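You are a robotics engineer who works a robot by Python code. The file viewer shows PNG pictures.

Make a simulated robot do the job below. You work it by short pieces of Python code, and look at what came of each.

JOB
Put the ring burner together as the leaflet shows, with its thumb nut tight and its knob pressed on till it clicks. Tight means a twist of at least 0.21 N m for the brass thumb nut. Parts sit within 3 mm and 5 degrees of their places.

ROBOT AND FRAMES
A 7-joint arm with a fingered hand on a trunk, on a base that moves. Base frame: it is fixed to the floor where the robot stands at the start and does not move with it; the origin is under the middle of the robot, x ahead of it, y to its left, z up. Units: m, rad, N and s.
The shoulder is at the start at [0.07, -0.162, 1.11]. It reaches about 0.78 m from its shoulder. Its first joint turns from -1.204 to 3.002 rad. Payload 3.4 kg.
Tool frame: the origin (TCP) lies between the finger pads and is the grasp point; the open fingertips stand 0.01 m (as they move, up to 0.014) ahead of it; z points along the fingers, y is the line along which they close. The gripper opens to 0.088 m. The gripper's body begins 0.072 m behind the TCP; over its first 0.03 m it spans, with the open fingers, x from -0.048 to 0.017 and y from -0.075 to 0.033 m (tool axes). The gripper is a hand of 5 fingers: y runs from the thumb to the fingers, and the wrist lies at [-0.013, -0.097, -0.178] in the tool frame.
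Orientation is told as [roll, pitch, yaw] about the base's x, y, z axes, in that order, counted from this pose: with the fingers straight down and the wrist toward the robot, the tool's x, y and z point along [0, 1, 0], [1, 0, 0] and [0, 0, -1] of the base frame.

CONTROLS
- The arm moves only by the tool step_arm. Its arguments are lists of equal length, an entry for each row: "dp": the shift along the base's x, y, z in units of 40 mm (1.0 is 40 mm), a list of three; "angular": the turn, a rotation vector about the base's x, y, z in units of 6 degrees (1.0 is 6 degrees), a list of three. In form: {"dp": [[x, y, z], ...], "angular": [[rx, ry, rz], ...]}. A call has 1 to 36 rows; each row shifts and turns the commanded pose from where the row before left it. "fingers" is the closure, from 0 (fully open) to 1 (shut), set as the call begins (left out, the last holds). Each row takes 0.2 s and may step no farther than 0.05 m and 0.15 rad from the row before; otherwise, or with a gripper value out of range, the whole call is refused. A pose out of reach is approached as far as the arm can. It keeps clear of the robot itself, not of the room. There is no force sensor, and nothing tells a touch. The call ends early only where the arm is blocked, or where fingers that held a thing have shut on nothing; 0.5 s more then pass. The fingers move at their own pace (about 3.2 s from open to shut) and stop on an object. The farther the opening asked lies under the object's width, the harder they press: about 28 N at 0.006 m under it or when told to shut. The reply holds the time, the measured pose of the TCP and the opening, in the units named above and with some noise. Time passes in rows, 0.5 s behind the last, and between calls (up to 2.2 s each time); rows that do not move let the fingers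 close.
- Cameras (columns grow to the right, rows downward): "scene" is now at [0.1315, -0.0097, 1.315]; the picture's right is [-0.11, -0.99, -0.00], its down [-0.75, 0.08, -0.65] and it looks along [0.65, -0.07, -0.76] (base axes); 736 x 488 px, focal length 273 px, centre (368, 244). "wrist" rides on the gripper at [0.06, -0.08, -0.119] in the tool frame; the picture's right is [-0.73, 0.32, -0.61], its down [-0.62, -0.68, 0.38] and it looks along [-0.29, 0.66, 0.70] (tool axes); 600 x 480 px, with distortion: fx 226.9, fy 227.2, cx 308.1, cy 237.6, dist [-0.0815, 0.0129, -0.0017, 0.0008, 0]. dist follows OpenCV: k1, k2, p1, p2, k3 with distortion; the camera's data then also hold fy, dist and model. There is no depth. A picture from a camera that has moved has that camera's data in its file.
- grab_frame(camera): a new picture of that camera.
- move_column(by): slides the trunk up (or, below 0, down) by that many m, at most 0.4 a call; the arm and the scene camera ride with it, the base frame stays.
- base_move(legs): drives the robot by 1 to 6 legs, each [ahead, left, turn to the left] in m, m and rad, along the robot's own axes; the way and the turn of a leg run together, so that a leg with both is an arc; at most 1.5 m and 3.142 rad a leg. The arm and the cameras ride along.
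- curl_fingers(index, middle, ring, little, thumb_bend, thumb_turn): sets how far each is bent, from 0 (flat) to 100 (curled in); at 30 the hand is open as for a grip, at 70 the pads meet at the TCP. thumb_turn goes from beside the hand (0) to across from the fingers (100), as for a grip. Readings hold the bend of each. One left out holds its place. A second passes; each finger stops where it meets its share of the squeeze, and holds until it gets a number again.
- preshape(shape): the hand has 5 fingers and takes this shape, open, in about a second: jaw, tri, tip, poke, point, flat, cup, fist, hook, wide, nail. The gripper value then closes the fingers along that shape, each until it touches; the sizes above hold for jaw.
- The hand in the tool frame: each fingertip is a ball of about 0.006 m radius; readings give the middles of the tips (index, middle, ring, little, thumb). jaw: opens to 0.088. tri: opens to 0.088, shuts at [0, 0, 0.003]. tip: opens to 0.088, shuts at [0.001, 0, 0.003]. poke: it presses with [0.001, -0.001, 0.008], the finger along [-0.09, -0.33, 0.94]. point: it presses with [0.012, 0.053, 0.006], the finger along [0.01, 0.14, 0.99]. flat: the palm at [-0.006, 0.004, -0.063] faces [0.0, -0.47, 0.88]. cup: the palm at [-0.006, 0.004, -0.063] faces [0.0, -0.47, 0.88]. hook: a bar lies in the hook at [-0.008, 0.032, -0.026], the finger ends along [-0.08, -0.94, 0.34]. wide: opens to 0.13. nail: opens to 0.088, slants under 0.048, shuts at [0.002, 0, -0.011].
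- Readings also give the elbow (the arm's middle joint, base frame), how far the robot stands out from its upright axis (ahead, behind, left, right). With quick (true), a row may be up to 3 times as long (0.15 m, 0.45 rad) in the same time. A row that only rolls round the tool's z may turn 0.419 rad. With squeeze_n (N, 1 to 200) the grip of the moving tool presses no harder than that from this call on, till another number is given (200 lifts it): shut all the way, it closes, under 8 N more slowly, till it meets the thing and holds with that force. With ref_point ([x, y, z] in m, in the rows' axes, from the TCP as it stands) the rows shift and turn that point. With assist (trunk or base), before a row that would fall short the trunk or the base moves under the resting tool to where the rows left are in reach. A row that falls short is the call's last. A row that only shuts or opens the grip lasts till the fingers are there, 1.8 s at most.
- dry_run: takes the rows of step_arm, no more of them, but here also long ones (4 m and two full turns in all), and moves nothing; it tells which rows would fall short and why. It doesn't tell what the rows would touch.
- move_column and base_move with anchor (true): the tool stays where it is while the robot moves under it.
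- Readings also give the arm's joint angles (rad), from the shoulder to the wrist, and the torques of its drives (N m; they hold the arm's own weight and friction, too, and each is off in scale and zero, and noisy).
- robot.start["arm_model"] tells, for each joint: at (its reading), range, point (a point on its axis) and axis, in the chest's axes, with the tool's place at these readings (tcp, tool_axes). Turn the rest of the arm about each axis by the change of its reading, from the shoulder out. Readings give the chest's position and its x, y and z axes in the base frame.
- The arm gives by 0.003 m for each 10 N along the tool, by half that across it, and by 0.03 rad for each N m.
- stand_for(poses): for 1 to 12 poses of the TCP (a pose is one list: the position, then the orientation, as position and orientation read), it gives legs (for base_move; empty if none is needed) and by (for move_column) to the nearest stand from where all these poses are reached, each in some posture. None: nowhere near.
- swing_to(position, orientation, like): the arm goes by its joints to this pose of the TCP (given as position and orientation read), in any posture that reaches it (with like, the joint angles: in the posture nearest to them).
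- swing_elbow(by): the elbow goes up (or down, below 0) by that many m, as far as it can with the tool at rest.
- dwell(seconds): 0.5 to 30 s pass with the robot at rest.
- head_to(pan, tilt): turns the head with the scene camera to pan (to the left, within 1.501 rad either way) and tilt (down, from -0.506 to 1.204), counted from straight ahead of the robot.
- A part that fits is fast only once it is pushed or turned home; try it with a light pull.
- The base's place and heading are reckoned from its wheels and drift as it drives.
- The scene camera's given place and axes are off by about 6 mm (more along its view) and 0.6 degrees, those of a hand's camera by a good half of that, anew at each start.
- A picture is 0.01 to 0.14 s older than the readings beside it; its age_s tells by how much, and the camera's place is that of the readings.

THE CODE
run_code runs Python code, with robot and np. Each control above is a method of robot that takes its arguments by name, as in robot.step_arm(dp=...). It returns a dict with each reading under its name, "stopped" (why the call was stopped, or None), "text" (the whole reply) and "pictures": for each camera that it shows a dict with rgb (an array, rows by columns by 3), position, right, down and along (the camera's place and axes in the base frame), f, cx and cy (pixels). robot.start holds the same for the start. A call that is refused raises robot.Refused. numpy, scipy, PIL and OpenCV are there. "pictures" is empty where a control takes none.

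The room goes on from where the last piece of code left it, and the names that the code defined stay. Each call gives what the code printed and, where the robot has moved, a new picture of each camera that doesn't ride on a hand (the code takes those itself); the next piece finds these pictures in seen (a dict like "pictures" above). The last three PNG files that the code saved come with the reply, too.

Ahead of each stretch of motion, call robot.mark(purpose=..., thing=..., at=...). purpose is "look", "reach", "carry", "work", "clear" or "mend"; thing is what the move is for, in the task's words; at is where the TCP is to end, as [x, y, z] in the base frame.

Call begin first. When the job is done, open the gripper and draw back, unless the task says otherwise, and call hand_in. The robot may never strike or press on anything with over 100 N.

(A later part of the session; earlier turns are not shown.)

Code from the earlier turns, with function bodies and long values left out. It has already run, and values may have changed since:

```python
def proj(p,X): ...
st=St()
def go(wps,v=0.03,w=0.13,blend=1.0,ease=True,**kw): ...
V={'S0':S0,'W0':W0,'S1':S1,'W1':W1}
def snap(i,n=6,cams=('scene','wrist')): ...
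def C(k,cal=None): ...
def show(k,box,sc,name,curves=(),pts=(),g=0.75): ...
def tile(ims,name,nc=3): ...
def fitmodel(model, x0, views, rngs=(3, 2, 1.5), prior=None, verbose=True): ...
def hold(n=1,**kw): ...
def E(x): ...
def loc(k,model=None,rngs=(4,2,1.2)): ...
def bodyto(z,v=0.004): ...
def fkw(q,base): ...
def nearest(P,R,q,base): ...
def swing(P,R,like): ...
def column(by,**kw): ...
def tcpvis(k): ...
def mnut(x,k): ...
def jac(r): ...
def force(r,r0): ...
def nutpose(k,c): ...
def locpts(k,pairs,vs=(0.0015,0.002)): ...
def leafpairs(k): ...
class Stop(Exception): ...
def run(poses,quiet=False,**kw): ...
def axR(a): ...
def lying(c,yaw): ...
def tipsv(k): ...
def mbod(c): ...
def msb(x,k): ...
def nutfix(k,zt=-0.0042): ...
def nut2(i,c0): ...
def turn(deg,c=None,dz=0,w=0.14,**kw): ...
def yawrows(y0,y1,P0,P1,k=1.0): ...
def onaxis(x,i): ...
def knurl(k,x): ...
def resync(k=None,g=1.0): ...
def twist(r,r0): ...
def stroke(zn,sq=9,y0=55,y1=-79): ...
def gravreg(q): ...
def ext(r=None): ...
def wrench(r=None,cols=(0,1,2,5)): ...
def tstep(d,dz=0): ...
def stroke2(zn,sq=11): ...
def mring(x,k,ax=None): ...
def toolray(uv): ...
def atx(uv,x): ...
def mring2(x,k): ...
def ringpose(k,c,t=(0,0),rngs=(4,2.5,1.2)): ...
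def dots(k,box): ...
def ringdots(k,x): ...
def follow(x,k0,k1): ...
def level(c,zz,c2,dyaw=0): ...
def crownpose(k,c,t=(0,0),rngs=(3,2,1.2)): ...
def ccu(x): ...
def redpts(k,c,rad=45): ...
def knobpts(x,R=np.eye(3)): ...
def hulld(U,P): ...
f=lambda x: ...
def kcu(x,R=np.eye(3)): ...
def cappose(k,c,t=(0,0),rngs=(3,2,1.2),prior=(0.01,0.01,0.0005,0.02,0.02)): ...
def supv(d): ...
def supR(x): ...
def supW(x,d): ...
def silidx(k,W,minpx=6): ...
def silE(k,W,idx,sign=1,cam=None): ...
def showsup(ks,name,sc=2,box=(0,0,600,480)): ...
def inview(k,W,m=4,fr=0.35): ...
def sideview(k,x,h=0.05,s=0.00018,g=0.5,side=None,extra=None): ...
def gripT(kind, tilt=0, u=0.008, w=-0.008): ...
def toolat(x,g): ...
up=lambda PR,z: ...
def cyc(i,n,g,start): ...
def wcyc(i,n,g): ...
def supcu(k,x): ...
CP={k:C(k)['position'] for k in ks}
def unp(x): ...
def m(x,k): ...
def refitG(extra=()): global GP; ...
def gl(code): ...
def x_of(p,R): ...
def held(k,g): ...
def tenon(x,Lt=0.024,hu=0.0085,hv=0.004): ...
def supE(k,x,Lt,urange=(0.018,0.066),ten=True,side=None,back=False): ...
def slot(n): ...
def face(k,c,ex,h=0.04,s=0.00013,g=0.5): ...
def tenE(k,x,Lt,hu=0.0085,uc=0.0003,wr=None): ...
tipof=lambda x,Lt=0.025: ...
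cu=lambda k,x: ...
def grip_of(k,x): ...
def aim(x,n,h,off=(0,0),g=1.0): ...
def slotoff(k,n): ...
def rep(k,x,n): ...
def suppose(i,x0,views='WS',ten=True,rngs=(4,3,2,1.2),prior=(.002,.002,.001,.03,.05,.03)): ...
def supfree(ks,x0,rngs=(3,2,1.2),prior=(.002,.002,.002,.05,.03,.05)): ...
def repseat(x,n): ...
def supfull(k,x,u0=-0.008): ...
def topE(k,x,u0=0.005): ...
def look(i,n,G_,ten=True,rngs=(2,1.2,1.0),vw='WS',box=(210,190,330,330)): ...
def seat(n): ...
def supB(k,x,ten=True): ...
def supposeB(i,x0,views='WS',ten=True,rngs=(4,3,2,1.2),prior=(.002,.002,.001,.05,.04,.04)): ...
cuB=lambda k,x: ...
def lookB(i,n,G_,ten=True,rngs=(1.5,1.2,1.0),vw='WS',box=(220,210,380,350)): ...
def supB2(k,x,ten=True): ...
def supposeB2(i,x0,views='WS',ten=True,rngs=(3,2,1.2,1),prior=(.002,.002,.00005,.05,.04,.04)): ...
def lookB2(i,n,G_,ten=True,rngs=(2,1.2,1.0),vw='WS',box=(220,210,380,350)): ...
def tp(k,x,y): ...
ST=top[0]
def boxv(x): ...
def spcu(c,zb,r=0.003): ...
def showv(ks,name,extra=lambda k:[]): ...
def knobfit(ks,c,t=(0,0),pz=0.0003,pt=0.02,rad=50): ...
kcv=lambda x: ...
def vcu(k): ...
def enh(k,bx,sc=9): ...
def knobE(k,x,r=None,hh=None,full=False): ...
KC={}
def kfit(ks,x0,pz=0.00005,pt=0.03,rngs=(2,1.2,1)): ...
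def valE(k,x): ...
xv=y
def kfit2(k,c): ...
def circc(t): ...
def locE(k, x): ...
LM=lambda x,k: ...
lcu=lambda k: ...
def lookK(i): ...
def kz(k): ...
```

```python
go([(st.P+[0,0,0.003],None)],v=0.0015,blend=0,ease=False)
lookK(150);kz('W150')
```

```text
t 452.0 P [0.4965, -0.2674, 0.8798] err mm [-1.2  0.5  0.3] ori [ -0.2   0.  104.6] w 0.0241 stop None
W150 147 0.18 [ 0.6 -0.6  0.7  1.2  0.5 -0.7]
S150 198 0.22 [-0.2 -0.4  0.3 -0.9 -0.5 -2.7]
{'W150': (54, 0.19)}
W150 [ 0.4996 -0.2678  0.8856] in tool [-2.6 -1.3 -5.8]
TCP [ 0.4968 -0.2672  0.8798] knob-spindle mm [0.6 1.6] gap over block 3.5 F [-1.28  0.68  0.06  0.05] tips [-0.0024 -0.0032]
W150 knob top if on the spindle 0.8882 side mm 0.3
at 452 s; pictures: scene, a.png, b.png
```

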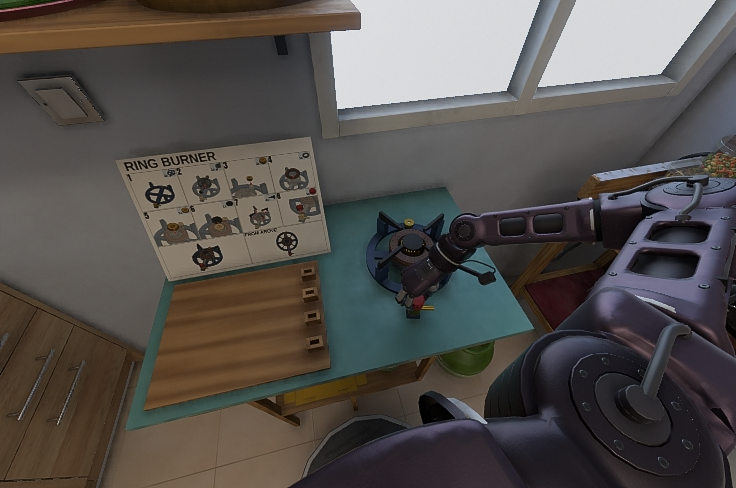

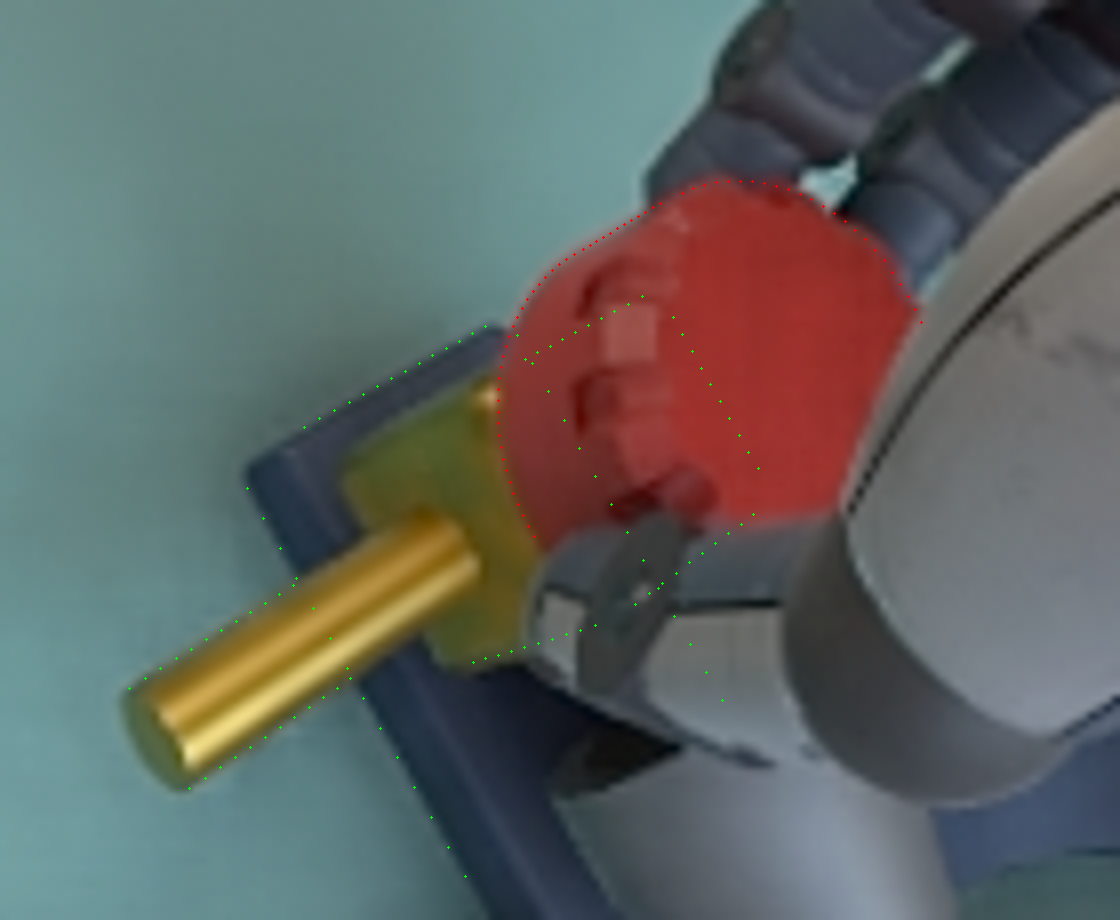

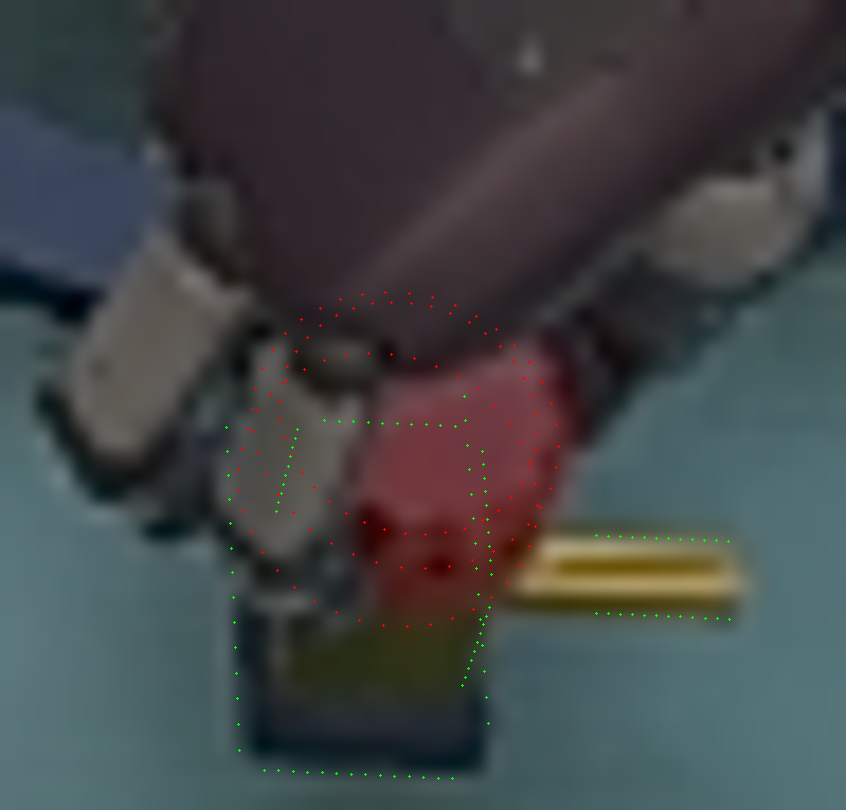

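```python
for i in range(141,151):
    r=V['W%d'%i]['r'];print(i,r['clock'],'cmd',np.round(V['W%d'%i]['cmd'][0],4),'pos',r['position'],'vis',np.round(tcpvis('W%d'%i)[0],4),'chest',r['chest position'],r['trunk travel left (down, up)'],'F',wrench(r),'scene cam',np.round(C('S%d'%i)['position'],4))
tile([show('W%d'%i,(255,240,335,315),4.5,None) for i in range(142,151)],'a.png',3)
```

```text
141 443.2 cmd [ 0.497  -0.2679  0.8918] pos [0.497, -0.2684, 0.893] vis [ 0.4967 -0.2673  0.8916] chest [0.1226, -0.116, 1.2234] [-0.71, 0.23] F [ 0.31 -0.16  0.69  0.01] scene cam [ 0.2433 -0.114   1.4333]
142 444.5 cmd [ 0.4972 -0.268   0.8856] pos [0.496, -0.2665, 0.8868] vis [ 0.4963 -0.2672  0.8872] chest [0.1226, -0.116, 1.2234] [-0.71, 0.23] F [ 0.28 -0.95  2.65  0.06] scene cam [ 0.2433 -0.1137  1.4332]
143 445.6 cmd [ 0.4977 -0.2682  0.8826] pos [0.4973, -0.2686, 0.8841] vis [ 0.497  -0.2675  0.8824] chest [0.1228, -0.1151, 1.223] [-0.71, 0.23] F [-0.07  2.19  1.   -0.01] scene cam [ 0.2431 -0.1131  1.4332]
144 446.6 cmd [ 0.4977 -0.2678  0.8776] pos [0.4955, -0.2676, 0.8794] vis [ 0.497  -0.2676  0.8783] chest [0.1228, -0.1156, 1.223] [-0.71, 0.23] F [ 0.21 -0.85  2.67  0.08] scene cam [ 0.2433 -0.1137  1.433 ]
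145 447.5 cmd [ 0.4977 -0.2678  0.8746] pos [0.4966, -0.2674, 0.8764] vis [ 0.4967 -0.2675  0.8764] chest [0.1221, -0.1159, 1.2238] [-0.71, 0.23] F [ 0.65 -1.1   3.57 -0.07] scene cam [ 0.2431 -0.1137  1.4329]
146 448.2 cmd [ 0.4977 -0.2678  0.8716] pos [0.4966, -0.2662, 0.8766] vis [ 0.4962 -0.2669  0.8749] chest [0.1218, -0.1154, 1.2239] [-0.71, 0.23] F [-0.68 -2.23 12.48 -0.  ] scene cam [ 0.2423 -0.1139  1.4324]
147 448.8 cmd [ 0.4977 -0.2678  0.8686] pos [0.4959, -0.2676, 0.8753] vis [ 0.496  -0.2667  0.8745] chest [0.1199, -0.1164, 1.2233] [-0.71, 0.23] F [-0.8  -4.22 19.04  0.03] scene cam [ 0.2404 -0.1135  1.4333]
148 449.5 cmd [ 0.4977 -0.2682  0.8651] pos [0.4961, -0.2668, 0.8737] vis [ 0.496  -0.2666  0.8732] chest [0.1194, -0.1143, 1.2252] [-0.71, 0.23] F [-1.61 -2.46 21.99 -0.04] scene cam [ 0.2385 -0.1125  1.4338]
149 450.9 cmd [ 0.4977 -0.2679  0.8765] pos [0.4965, -0.2667, 0.8759] vis [ 0.4962 -0.2673  0.8754] chest [0.1221, -0.1148, 1.2241] [-0.71, 0.23] F [-0.97 -0.59  0.11  0.  ] scene cam [ 0.2432 -0.1137  1.4325]
150 452.0 cmd [ 0.4977 -0.2679  0.8795] pos [0.4965, -0.2674, 0.8798] vis [ 0.4968 -0.2672  0.8798] chest [0.122, -0.1148, 1.2243] [-0.71, 0.23] F [-1.28  0.68  0.06  0.05] scene cam [ 0.2432 -0.1134  1.4328]
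at 452 s; pictures: a.png
```

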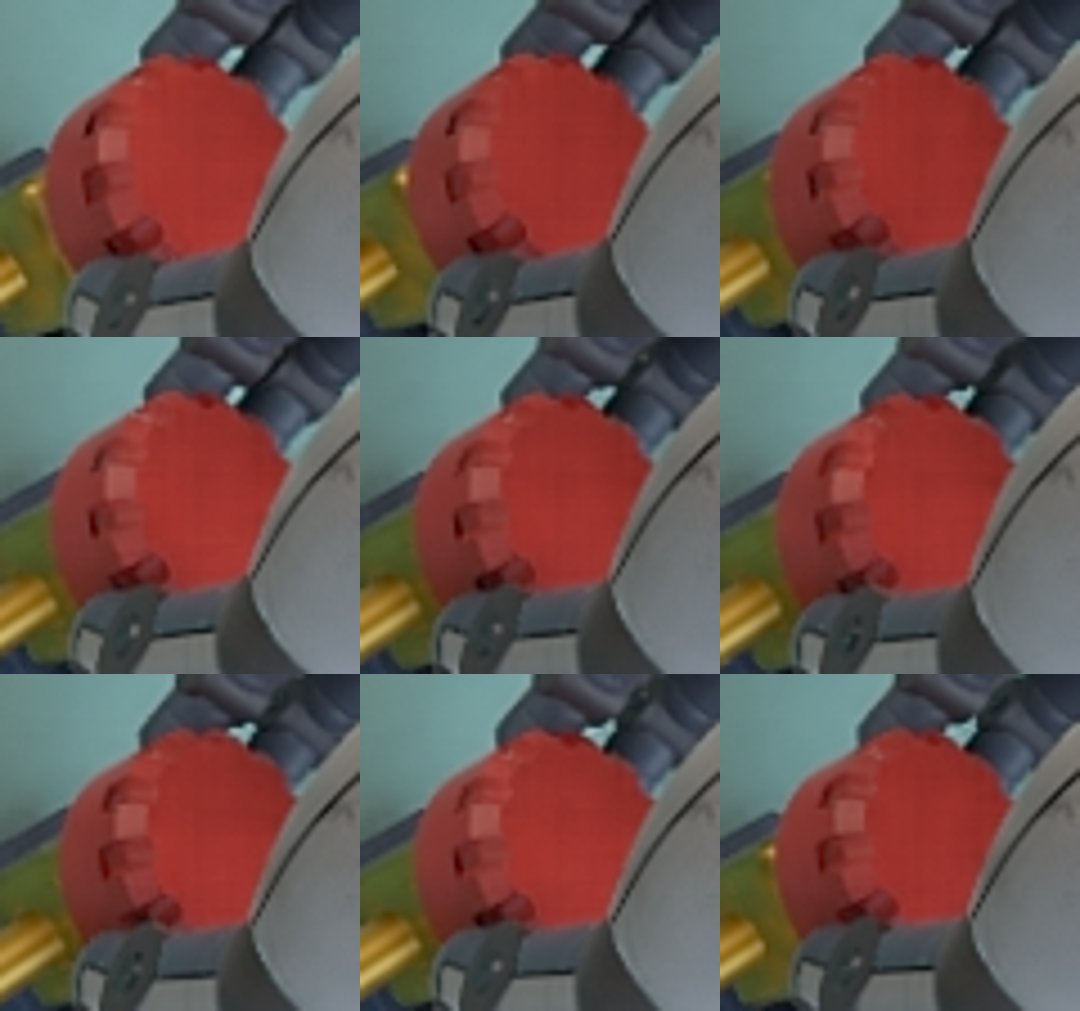

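```python
robot.mark(purpose='mend',thing='red knob',at=[0.497,-0.2675,0.90])
go([(st.P+[0,0,0.021],None)],v=0.005,blend=0,squeeze_n=14)
itk=np.array([-0.0016,-0.0027,-0.0078])
x8_=lookK(151);print(st.r['fingertips'])
```

```text
t 453.5 P [0.4964, -0.266, 0.9011] err mm [-1.3  1.9  0.6] ori [ -0.2   0.  104.6] w 0.0249 stop None
W151 182 0.19 [-0.6 -0.1 -0.1 -1.7  0.6 -0.2]
S151 202 0.21 [ 0.3 -0.7 -0.1 -1.1 -1.  -1.6]
{'W151': (55, 0.1)}
W151 [ 0.4992 -0.2697  0.9084] in tool [-2.  -3.2 -7.8]
TCP [ 0.4965 -0.2671  0.9006] knob-spindle mm [ 0.2 -0.3] gap over block 26.3 F [ 0.22  0.05 -0.51 -0.04] tips [-0.0018 -0.0033]
[[0.0076, 0.0155, 0.0041], [-0.0075, 0.0169, 0.0031], [-0.0209, -0.0023, -0.055], [-0.0311, -0.0045, -0.0594], [-0.0007, -0.0242, 0.0007]]
at 454 s; pictures: scene, a.png, b.png
```

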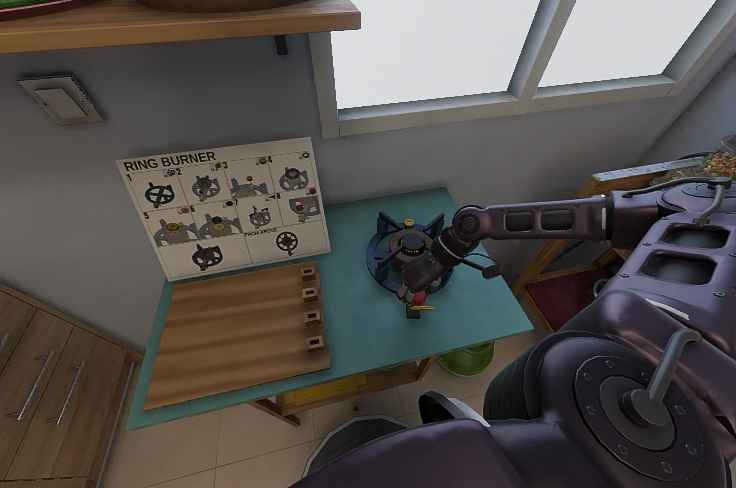

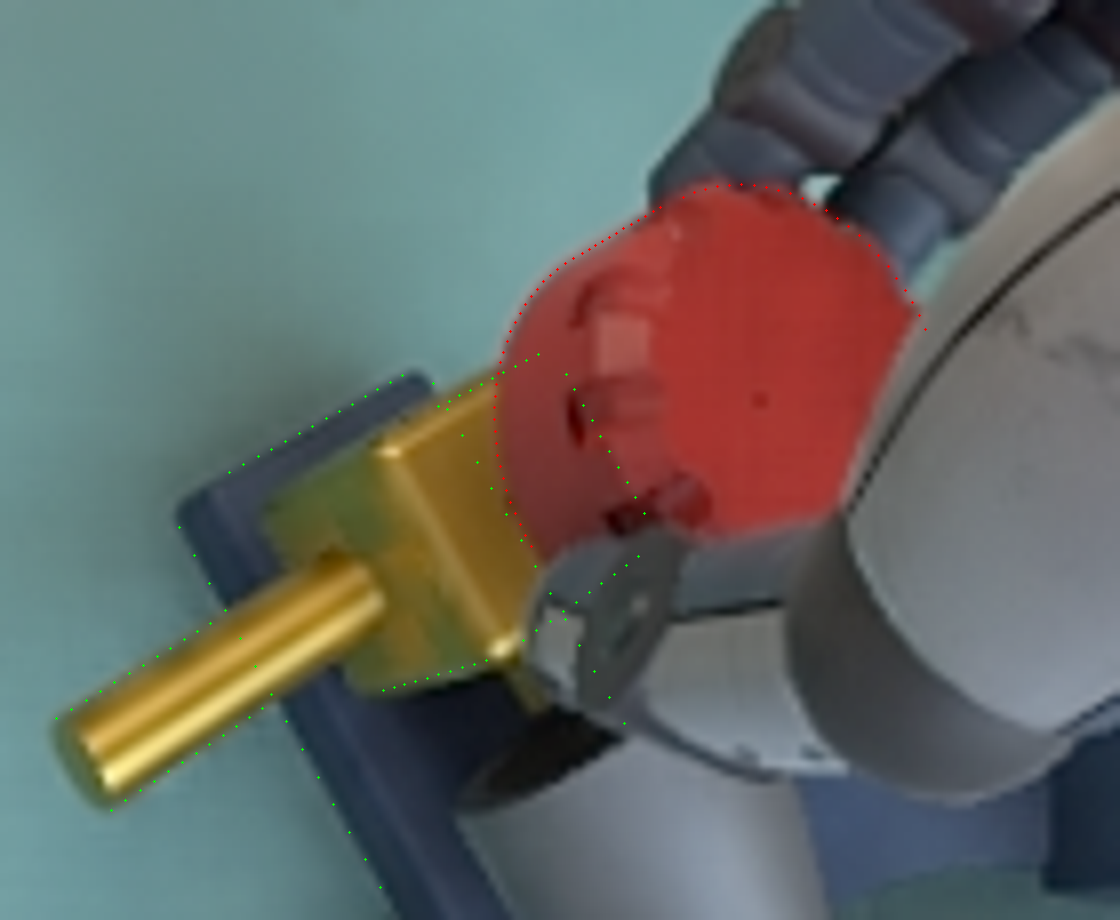

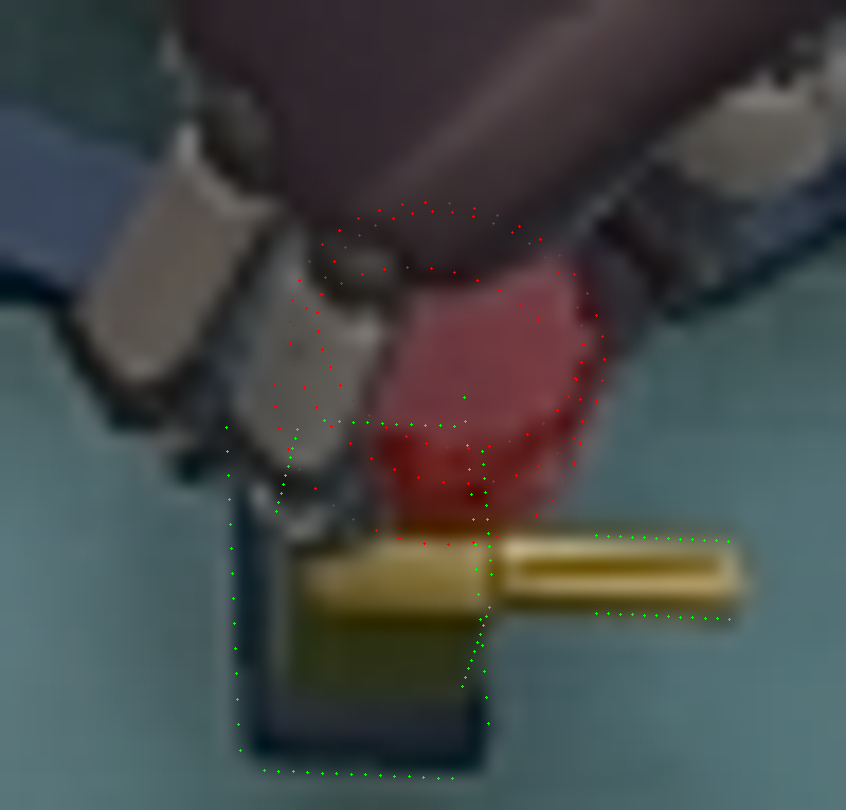

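```python
robot.mark(purpose='work',thing='red knob',at=[0.4965,-0.2672,0.874])
go([(st.P+[0,0,-0.012],None,0.004),(st.P+[0,0,-0.0185],None,0.002)],blend=0)
x9_=lookK(152);kz('W152')
```

```text
t 455.4 P [0.4975, -0.2673, 0.8832] err mm [-0.2  0.6  1.2] ori [ -0.2   0.  104.6] w 0.025 stop None
W152 149 0.18 [-0.2  0.   0.1  1.6 -0.1 -2.9]
S152 196 0.23 [ 0.3 -0.9 -0.3 -1.3 -1.3 -2.2]
{'W152': (59, 0.19)}
W152 [ 0.4992 -0.2698  0.8898] in tool [-1.9 -3.  -7.8]
TCP [ 0.4966 -0.2673  0.882 ] knob-spindle mm [ 0.2 -0.4] gap over block 7.7 F [-0.89  0.59  1.97  0.07] tips [-0.0009 -0.0029]
W152 knob top if on the spindle 0.8894 side mm 0.3
at 455 s; pictures: scene, a.png, b.png
```

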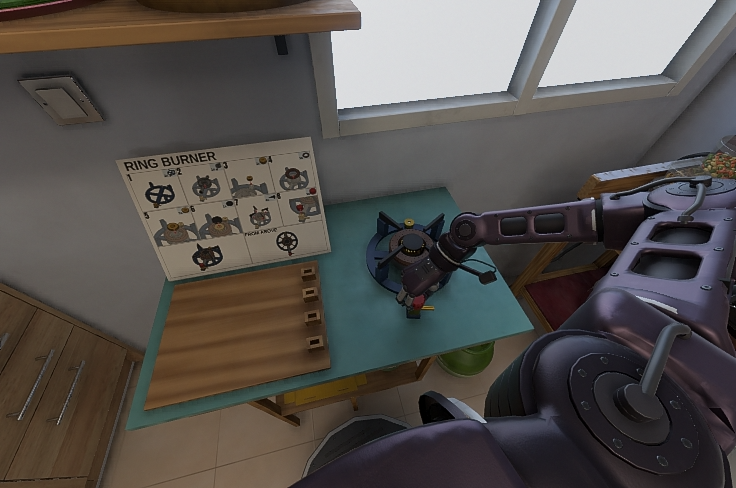

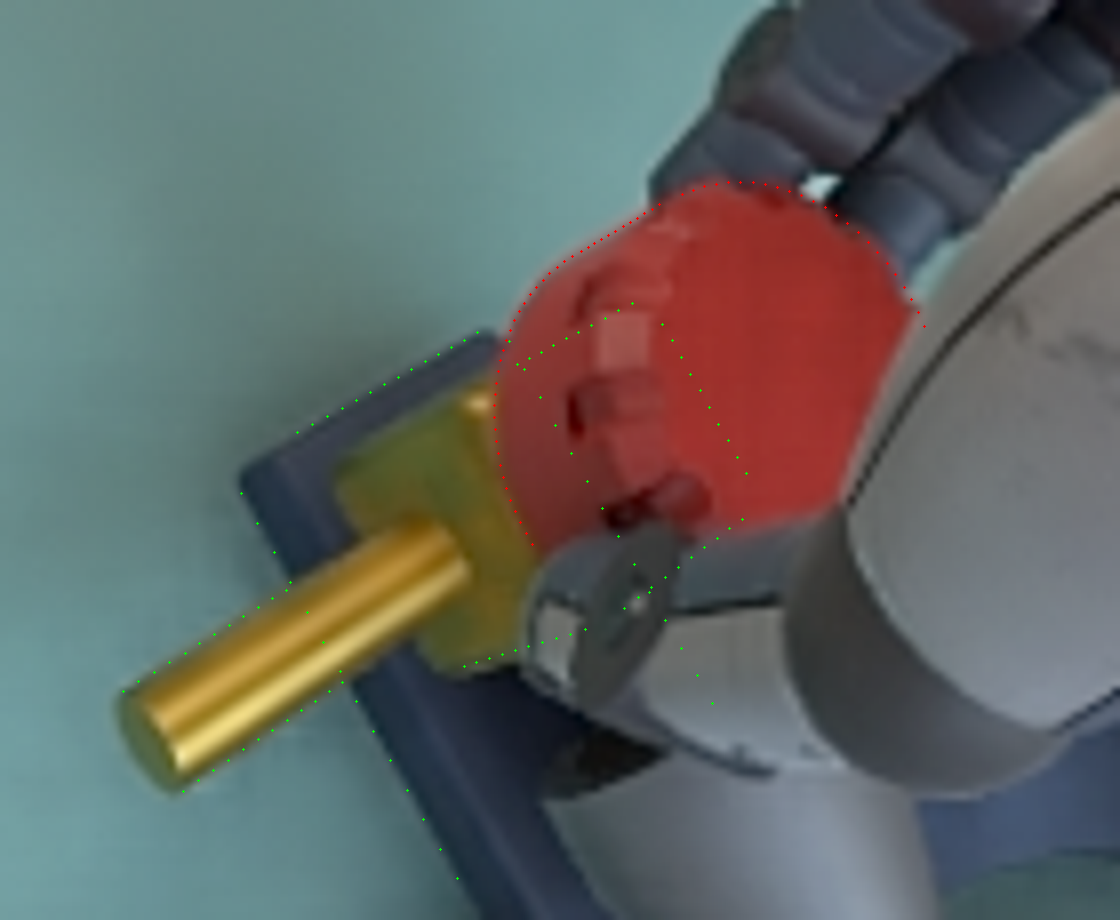

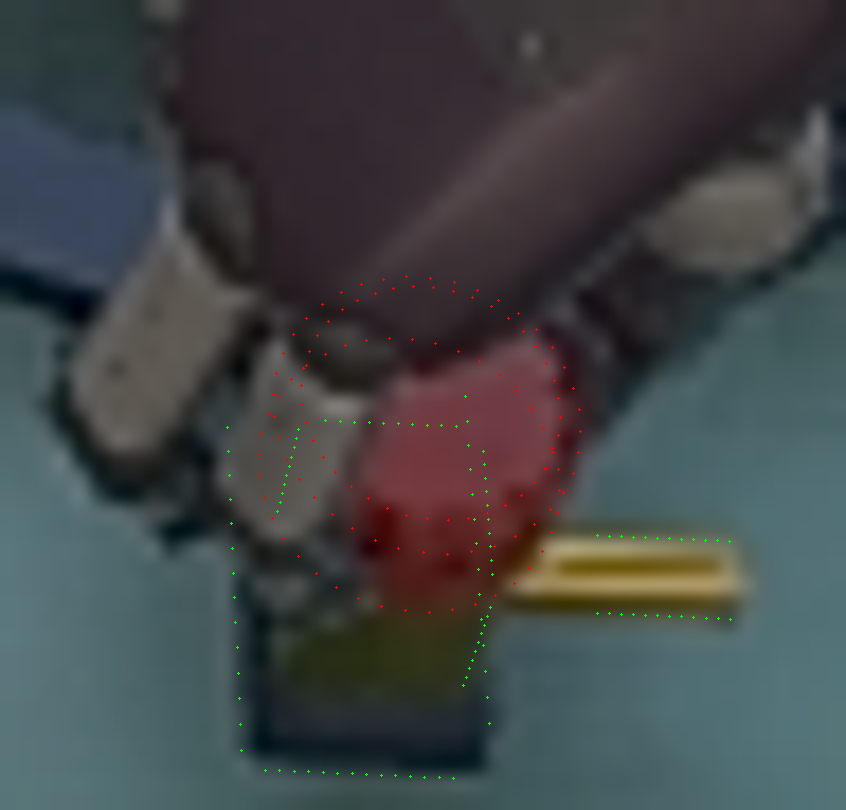

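```python
try:
    go([(np.r_[st.P[:2]+[0,-0.0003],0.8635],None)],v=0.003,blend=0,squeeze_n=28)
    lookK(153);kz('W153');print(st.r['fingertips'])
    if wrench()[2]>18 and tcpvis('W153')[0][2]>0.870:
        go([(np.r_[st.P[:2],0.857],None)],v=0.0022,blend=0,ease=False)
        lookK(154);kz('W154');print(st.r['fingertips'])
except Stop as e: print(e)
```

```text
t 457.2 P [0.4946, -0.2664, 0.8712] err mm [-3.1  1.8  7.7] ori [ -0.5  -0.1 104.2] w 0.0206 stop None
W153 138 0.15 [ 0.6  1.  -1.1  2.3  0.2  0.2]
S153 195 0.3 [ 0.2  0.2 -0.8 -0.2 -1.1 -0.3]
{'W153': (41, 0.19)}
W153 [ 0.4993 -0.2674  0.8799] in tool [-3.7 -2.  -7.8]
TCP [ 0.4953 -0.2664  0.8721] knob-spindle mm [0.3 2. ] gap over block -2.2 F [-2.59 -1.95 21.26 -0.07] tips [-0.0053 -0.0041]
W153 knob top if on the spindle 0.883 side mm -0.1
[[0.0065, 0.0136, 0.0023], [-0.0036, 0.0171, 0.0013], [-0.0209, -0.0023, -0.055], [-0.0311, -0.0045, -0.0594], [0.0023, -0.0239, 0.0028]]
t 458.1 P [0.4953, -0.2648, 0.8693] err mm [-2.4  3.4 12.3] ori [ -0.6  -0.1 104.6] w 0.0211 stop None
W154 128 0.13 [ 0.   1.1 -1.   3.1 -0.5 -1. ]
S154 196 0.32 [ 0.1 -0.2 -0.2 -0.7 -1.  -1.2]
{'W154': (13, 0.3)}
W154 [ 0.4974 -0.2658  0.8768] in tool [-3.1 -0.9 -7.8]
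TCP [ 0.4942 -0.2657  0.869 ] knob-spindle mm [-1.6  3.5] gap over block -5.3 F [-5.17 -2.44 30.3  -0.06] tips [-0.0051 -0.0052]
W154 knob top if on the spindle 0.8829 side mm 0.0
[[0.0057, 0.0125, 0.0029], [-0.0037, 0.0155, 0.0018], [-0.0209, -0.0023, -0.055], [-0.0311, -0.0045, -0.0594], [0.0042, -0.0237, 0.0018]]
at 458 s; pictures: scene, a.png, b.png
```

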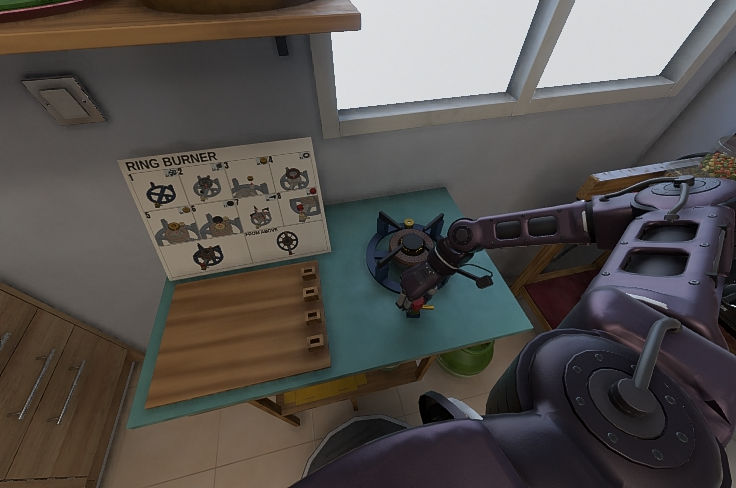

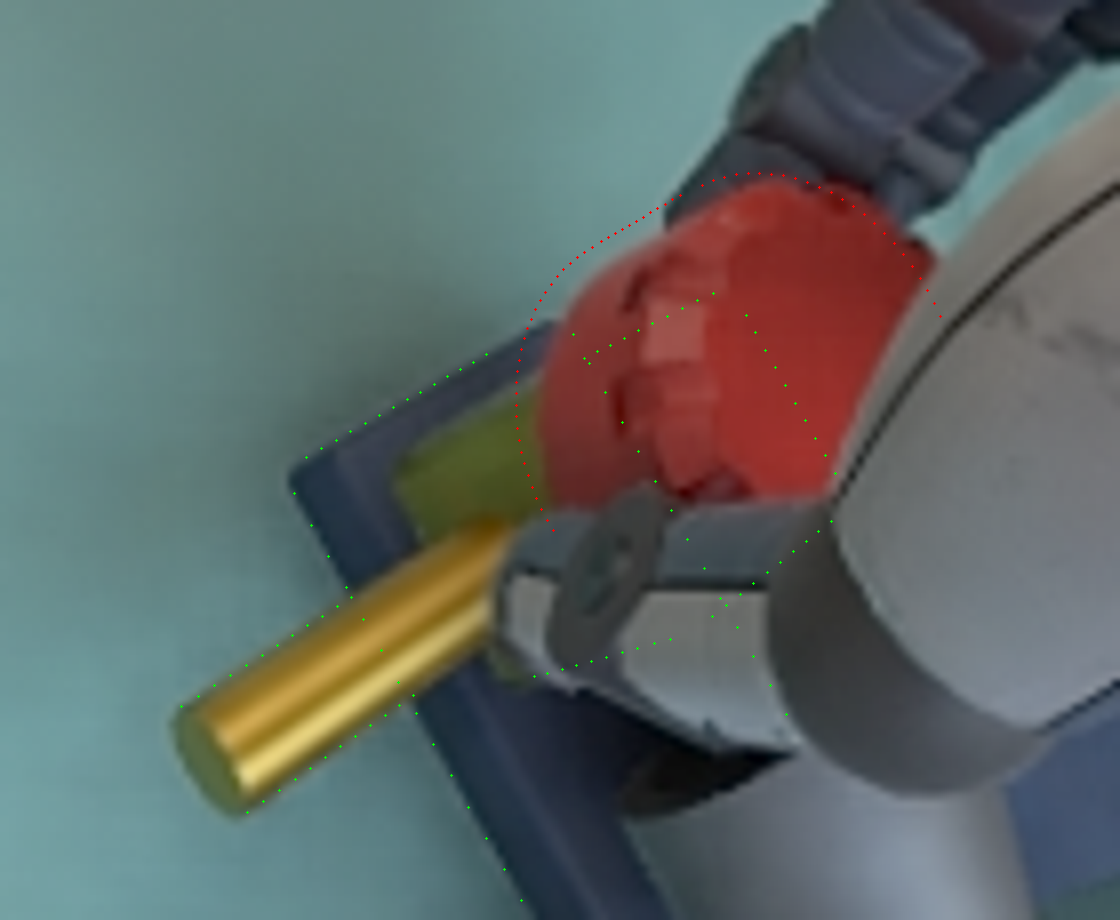

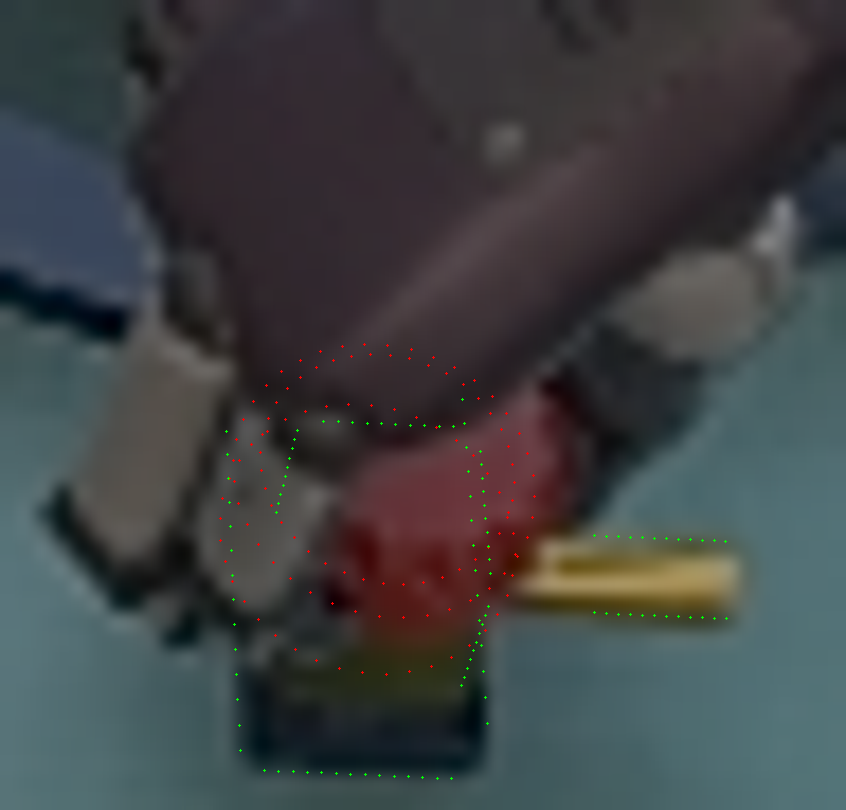

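```python
go([(np.r_[st.P[:2],0.8715],None)],v=0.004,blend=0)
print(wrench())
go([(np.r_[st.P[:2],0.875],None)],v=0.0015,blend=0,ease=False,squeeze_n=16)
lookK(155);kz('W155');print(st.r['fingertips'])
```

```text
t 459.6 P [0.4909, -0.2678, 0.8673] err mm [-6.8  0.4 -4.2] ori [ -0.1  -0.1 104.4] w 0.0156 stop None
[ -9.33   0.54 -10.41  -0.03]
t 460.6 P [0.49, -0.2674, 0.8708] err mm [-7.7  0.8 -4.2] ori [ -0.1   0.  104.4] w 0.0156 stop None
W155 133 0.19 [-0.4  1.1 -0.4  3.6 -2.8 -1.2]
S155 197 0.32 [ 0.2 -0.7  0.3 -1.2 -1.  -2.1]
{'W155': (17, 0.2)}
W155 [ 0.4939 -0.271   0.8782] in tool [-2.9 -3.8 -7.8]
TCP [ 0.4901 -0.268   0.8704] knob-spindle mm [-5.1 -1.6] gap over block -4.0 F [-11.03   2.47 -13.88   0.02] tips [-0.0103 -0.007 ]
W155 knob top if on the spindle 0.8772 side mm 0.6
[[0.007, 0.0069, 0.0023], [-0.0076, 0.015, 0.0027], [-0.0209, -0.0023, -0.055], [-0.0311, -0.0045, -0.0594], [0.0118, -0.0093, -0.0006]]
at 461 s; pictures: scene, a.png, b.png
```

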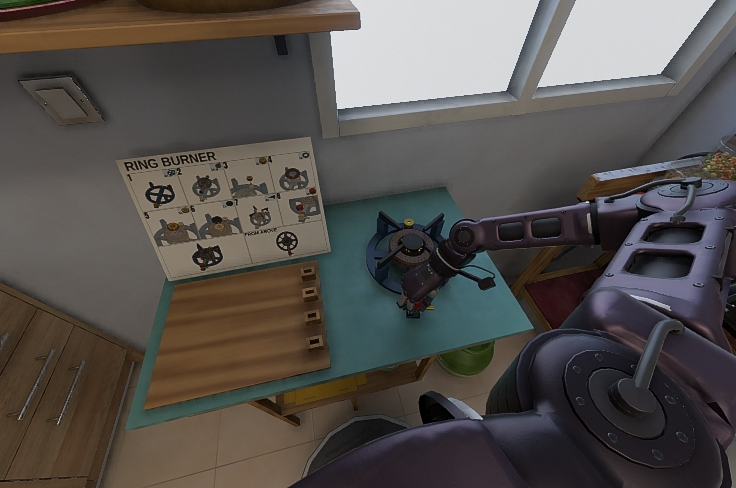

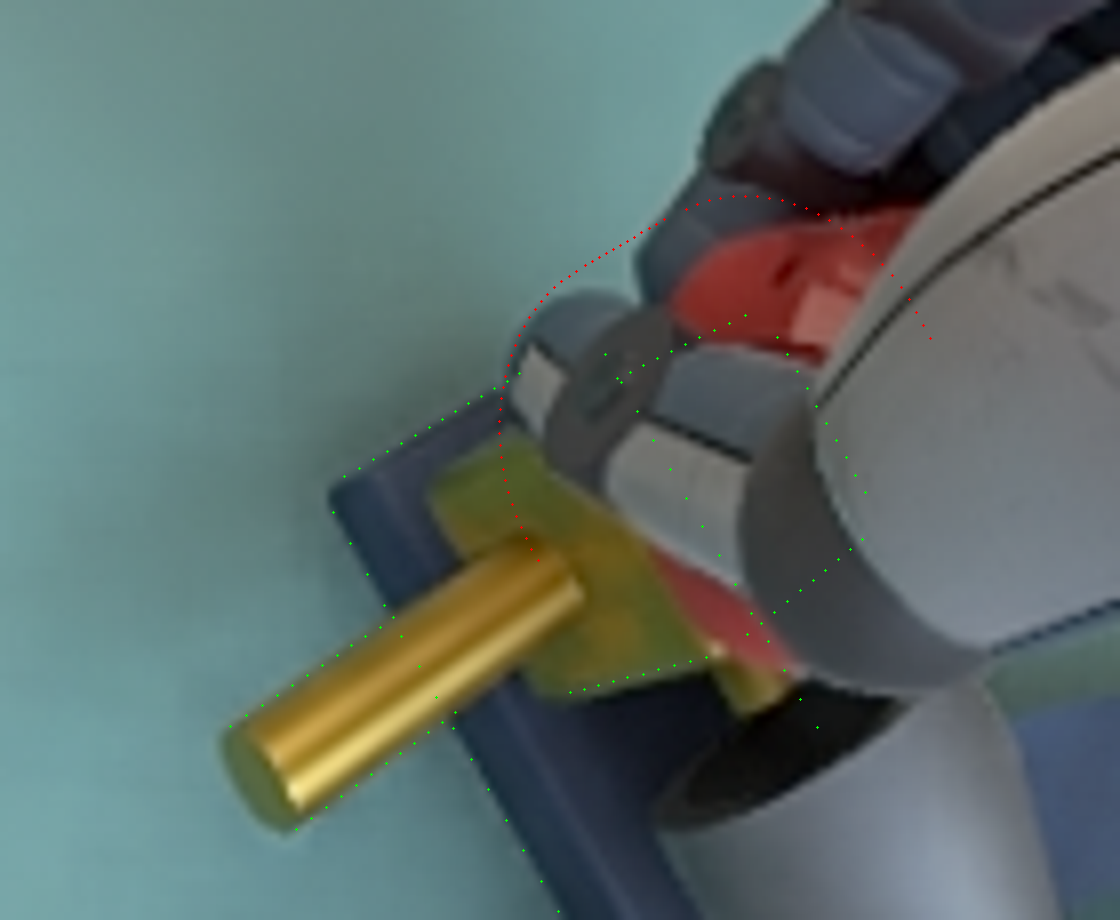

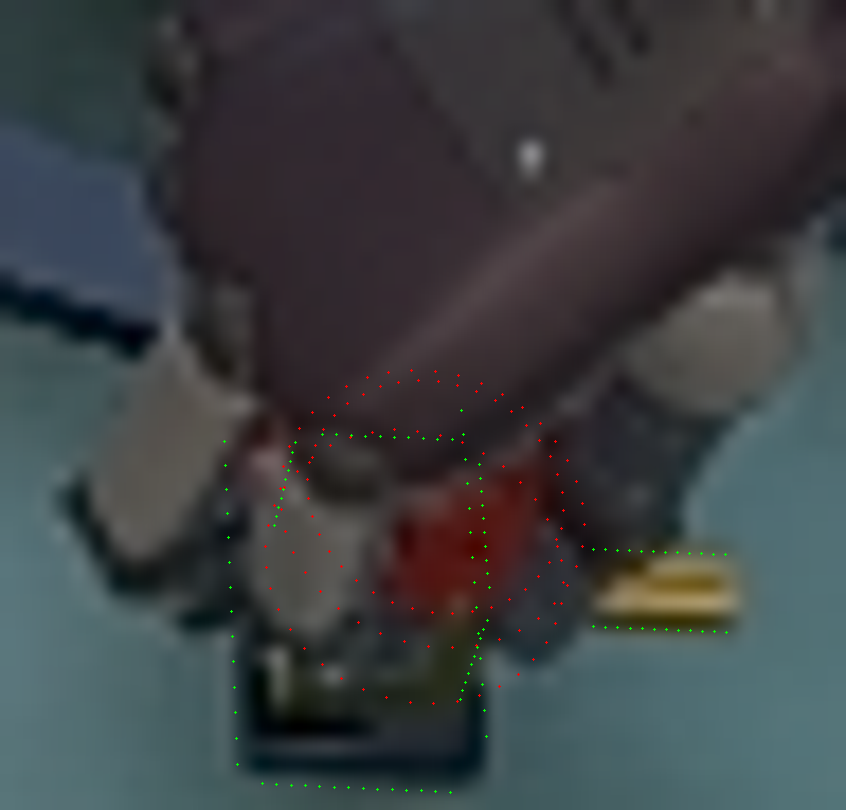

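```python
robot.mark(purpose='mend',thing='red knob',at=[0.4975,-0.268,0.877])
hold(4,fingers=0.45,squeeze_n=12)
lookK(156);kz('W156');print(st.r['fingertips'])
```

```text
t 462.7 P [0.4959, -0.2666, 0.8761] err mm [-1.8  1.6  1.1] ori [ -0.2   0.  104.6] w 0.0473 stop None
W156 154 0.19 [-0.2  1.6 -0.2  1.5  0.9 -1.6]
S156 183 0.29 [ 0.1 -0.9  0.  -1.3 -0.7 -1.2]
{'W156': (4, 0.68)}
W156 [ 0.498  -0.2685  0.8829] in tool [-1.1 -1.8 -7.8]
TCP [ 0.4965 -0.267   0.8751] knob-spindle mm [-1.   0.9] gap over block 0.7 F [ 0.2  -0.04  0.69  0.02] tips [ 0.0011 -0.    ]
W156 knob top if on the spindle 0.8826 side mm -2.3
[[0.0074, 0.0305, 0.003], [-0.0072, 0.03, 0.0029], [-0.021, -0.0064, -0.0471], [-0.032, -0.0061, -0.0534], [0.0011, -0.0312, 0.0021]]
at 463 s; pictures: scene, a.png, b.png
```

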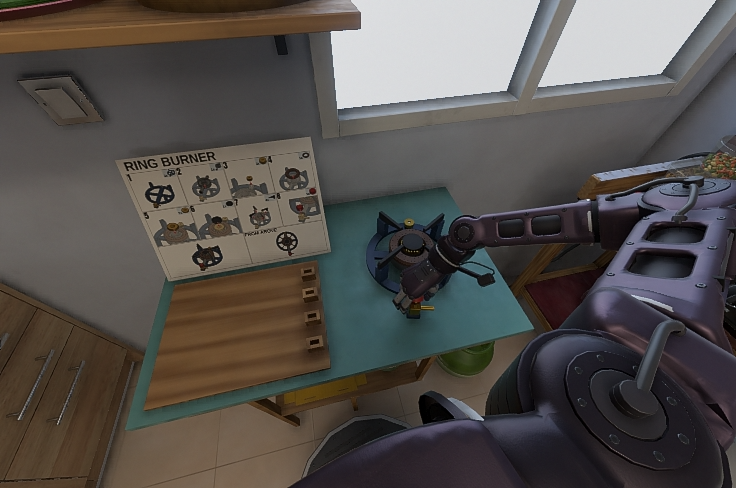

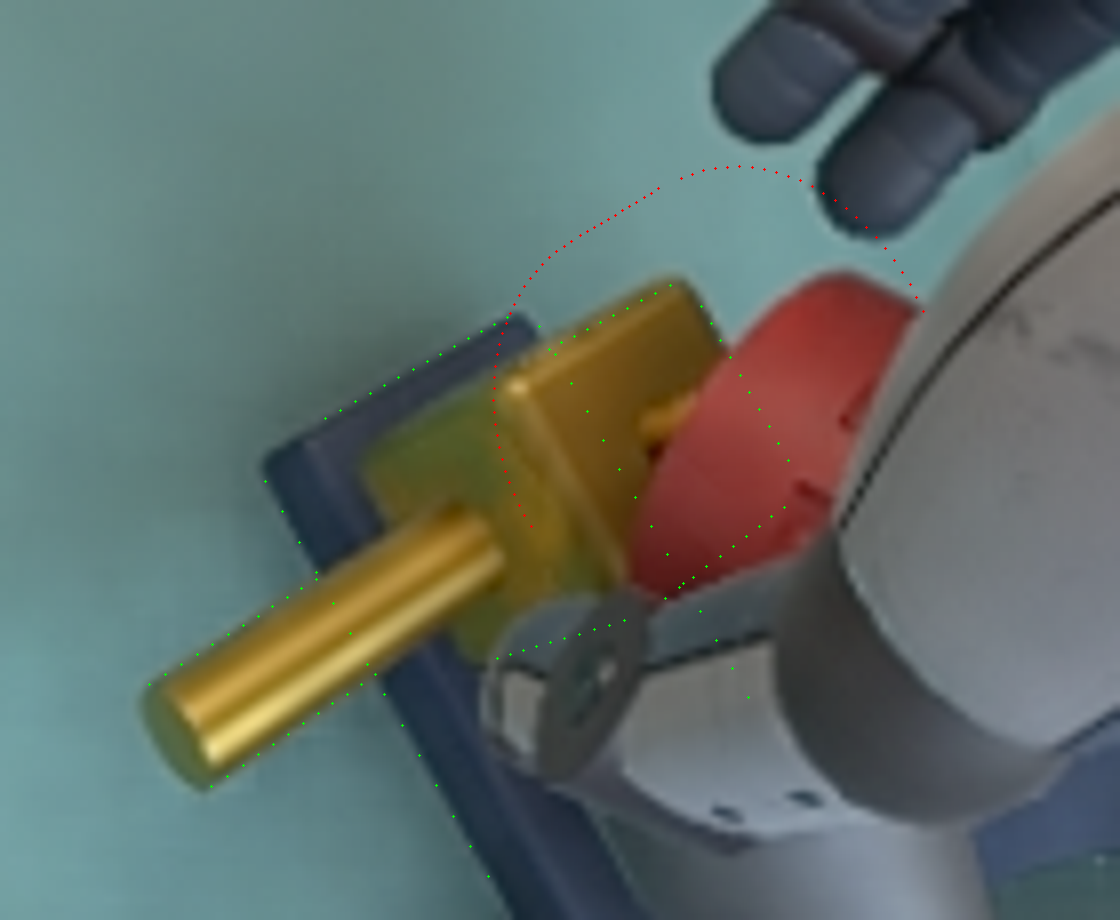

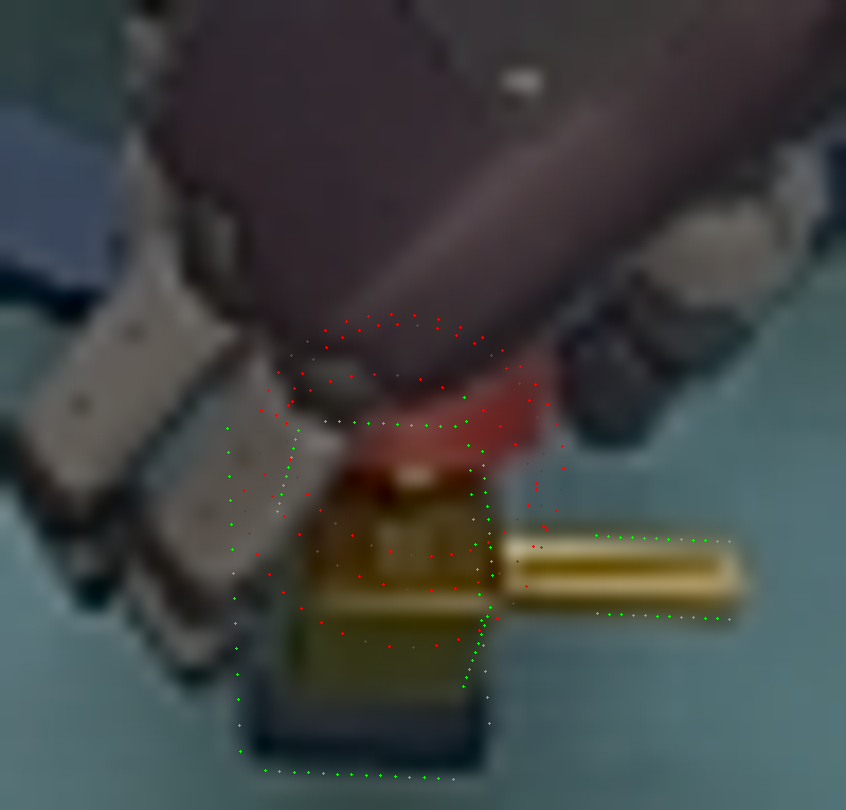

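```python
snap(157)
for k in('W157','S157'): CP[k]=C(k)['position']
loc('W157',LM,rngs=(5,3,2,1.2));loc('S157',LM)
show('W157',(230,220,400,380),7,'a.png',g=0.6)
u=proj(C('S157'),[ST])[0].astype(int);show('S157',(u[0]-35,u[1]-45,u[0]+40,u[1]+20),14,'b.png',g=0.6)
show('W157',(0,0,600,480),2,'c.png')
print(st.r['text'])
```

```text
W157 153 0.19 [ 0.1  1.4 -0.5  0.9  0.6 -0.7]
S157 187 0.25 [-0.1 -0.5  0.2 -1.  -0.4 -1.4]
clock: 462.7
position: [0.4959, -0.2666, 0.8761]
orientation: [-0.004, 0.0, 1.825]
grip_width: 0.0473
shape: tri
bend: [48.0, 48.0, 95.0, 97.0, 50.0, 99.0]
fingertips: [[0.0074, 0.0305, 0.003], [-0.0072, 0.03, 0.0029], [-0.021, -0.0064, -0.0471], [-0.032, -0.0061, -0.0534], [0.0011, -0.0312, 0.0021]]
joint angles: [1.456, 1.442, -2.1, 2.005, 2.023, -0.702, -1.388]
joint torques: [5.18, 0.46, 3.44, 0.24, 0.23, 0.14, -0.01]
elbow: [0.3867, -0.5176, 1.2017]
joints allow a turn about the tool's z of: [0.524, -2.793]
trunk travel left (down, up): [-0.71, 0.23]
robot x, y, heading: [0.1207, -0.1142, 0.305]
stands out: [0.365, 0.261, 0.261, 0.533]
chest position: [0.1227, -0.1153, 1.2236]
chest axes: [[0.9541, 0.2996, -0.0001], [-0.2996, 0.9541, 0.0023], [0.0008, -0.0022, 1.0]]
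head pan, tilt: [-0.497, 0.901]
at 463 s; pictures: a.png, b.png, c.png
```

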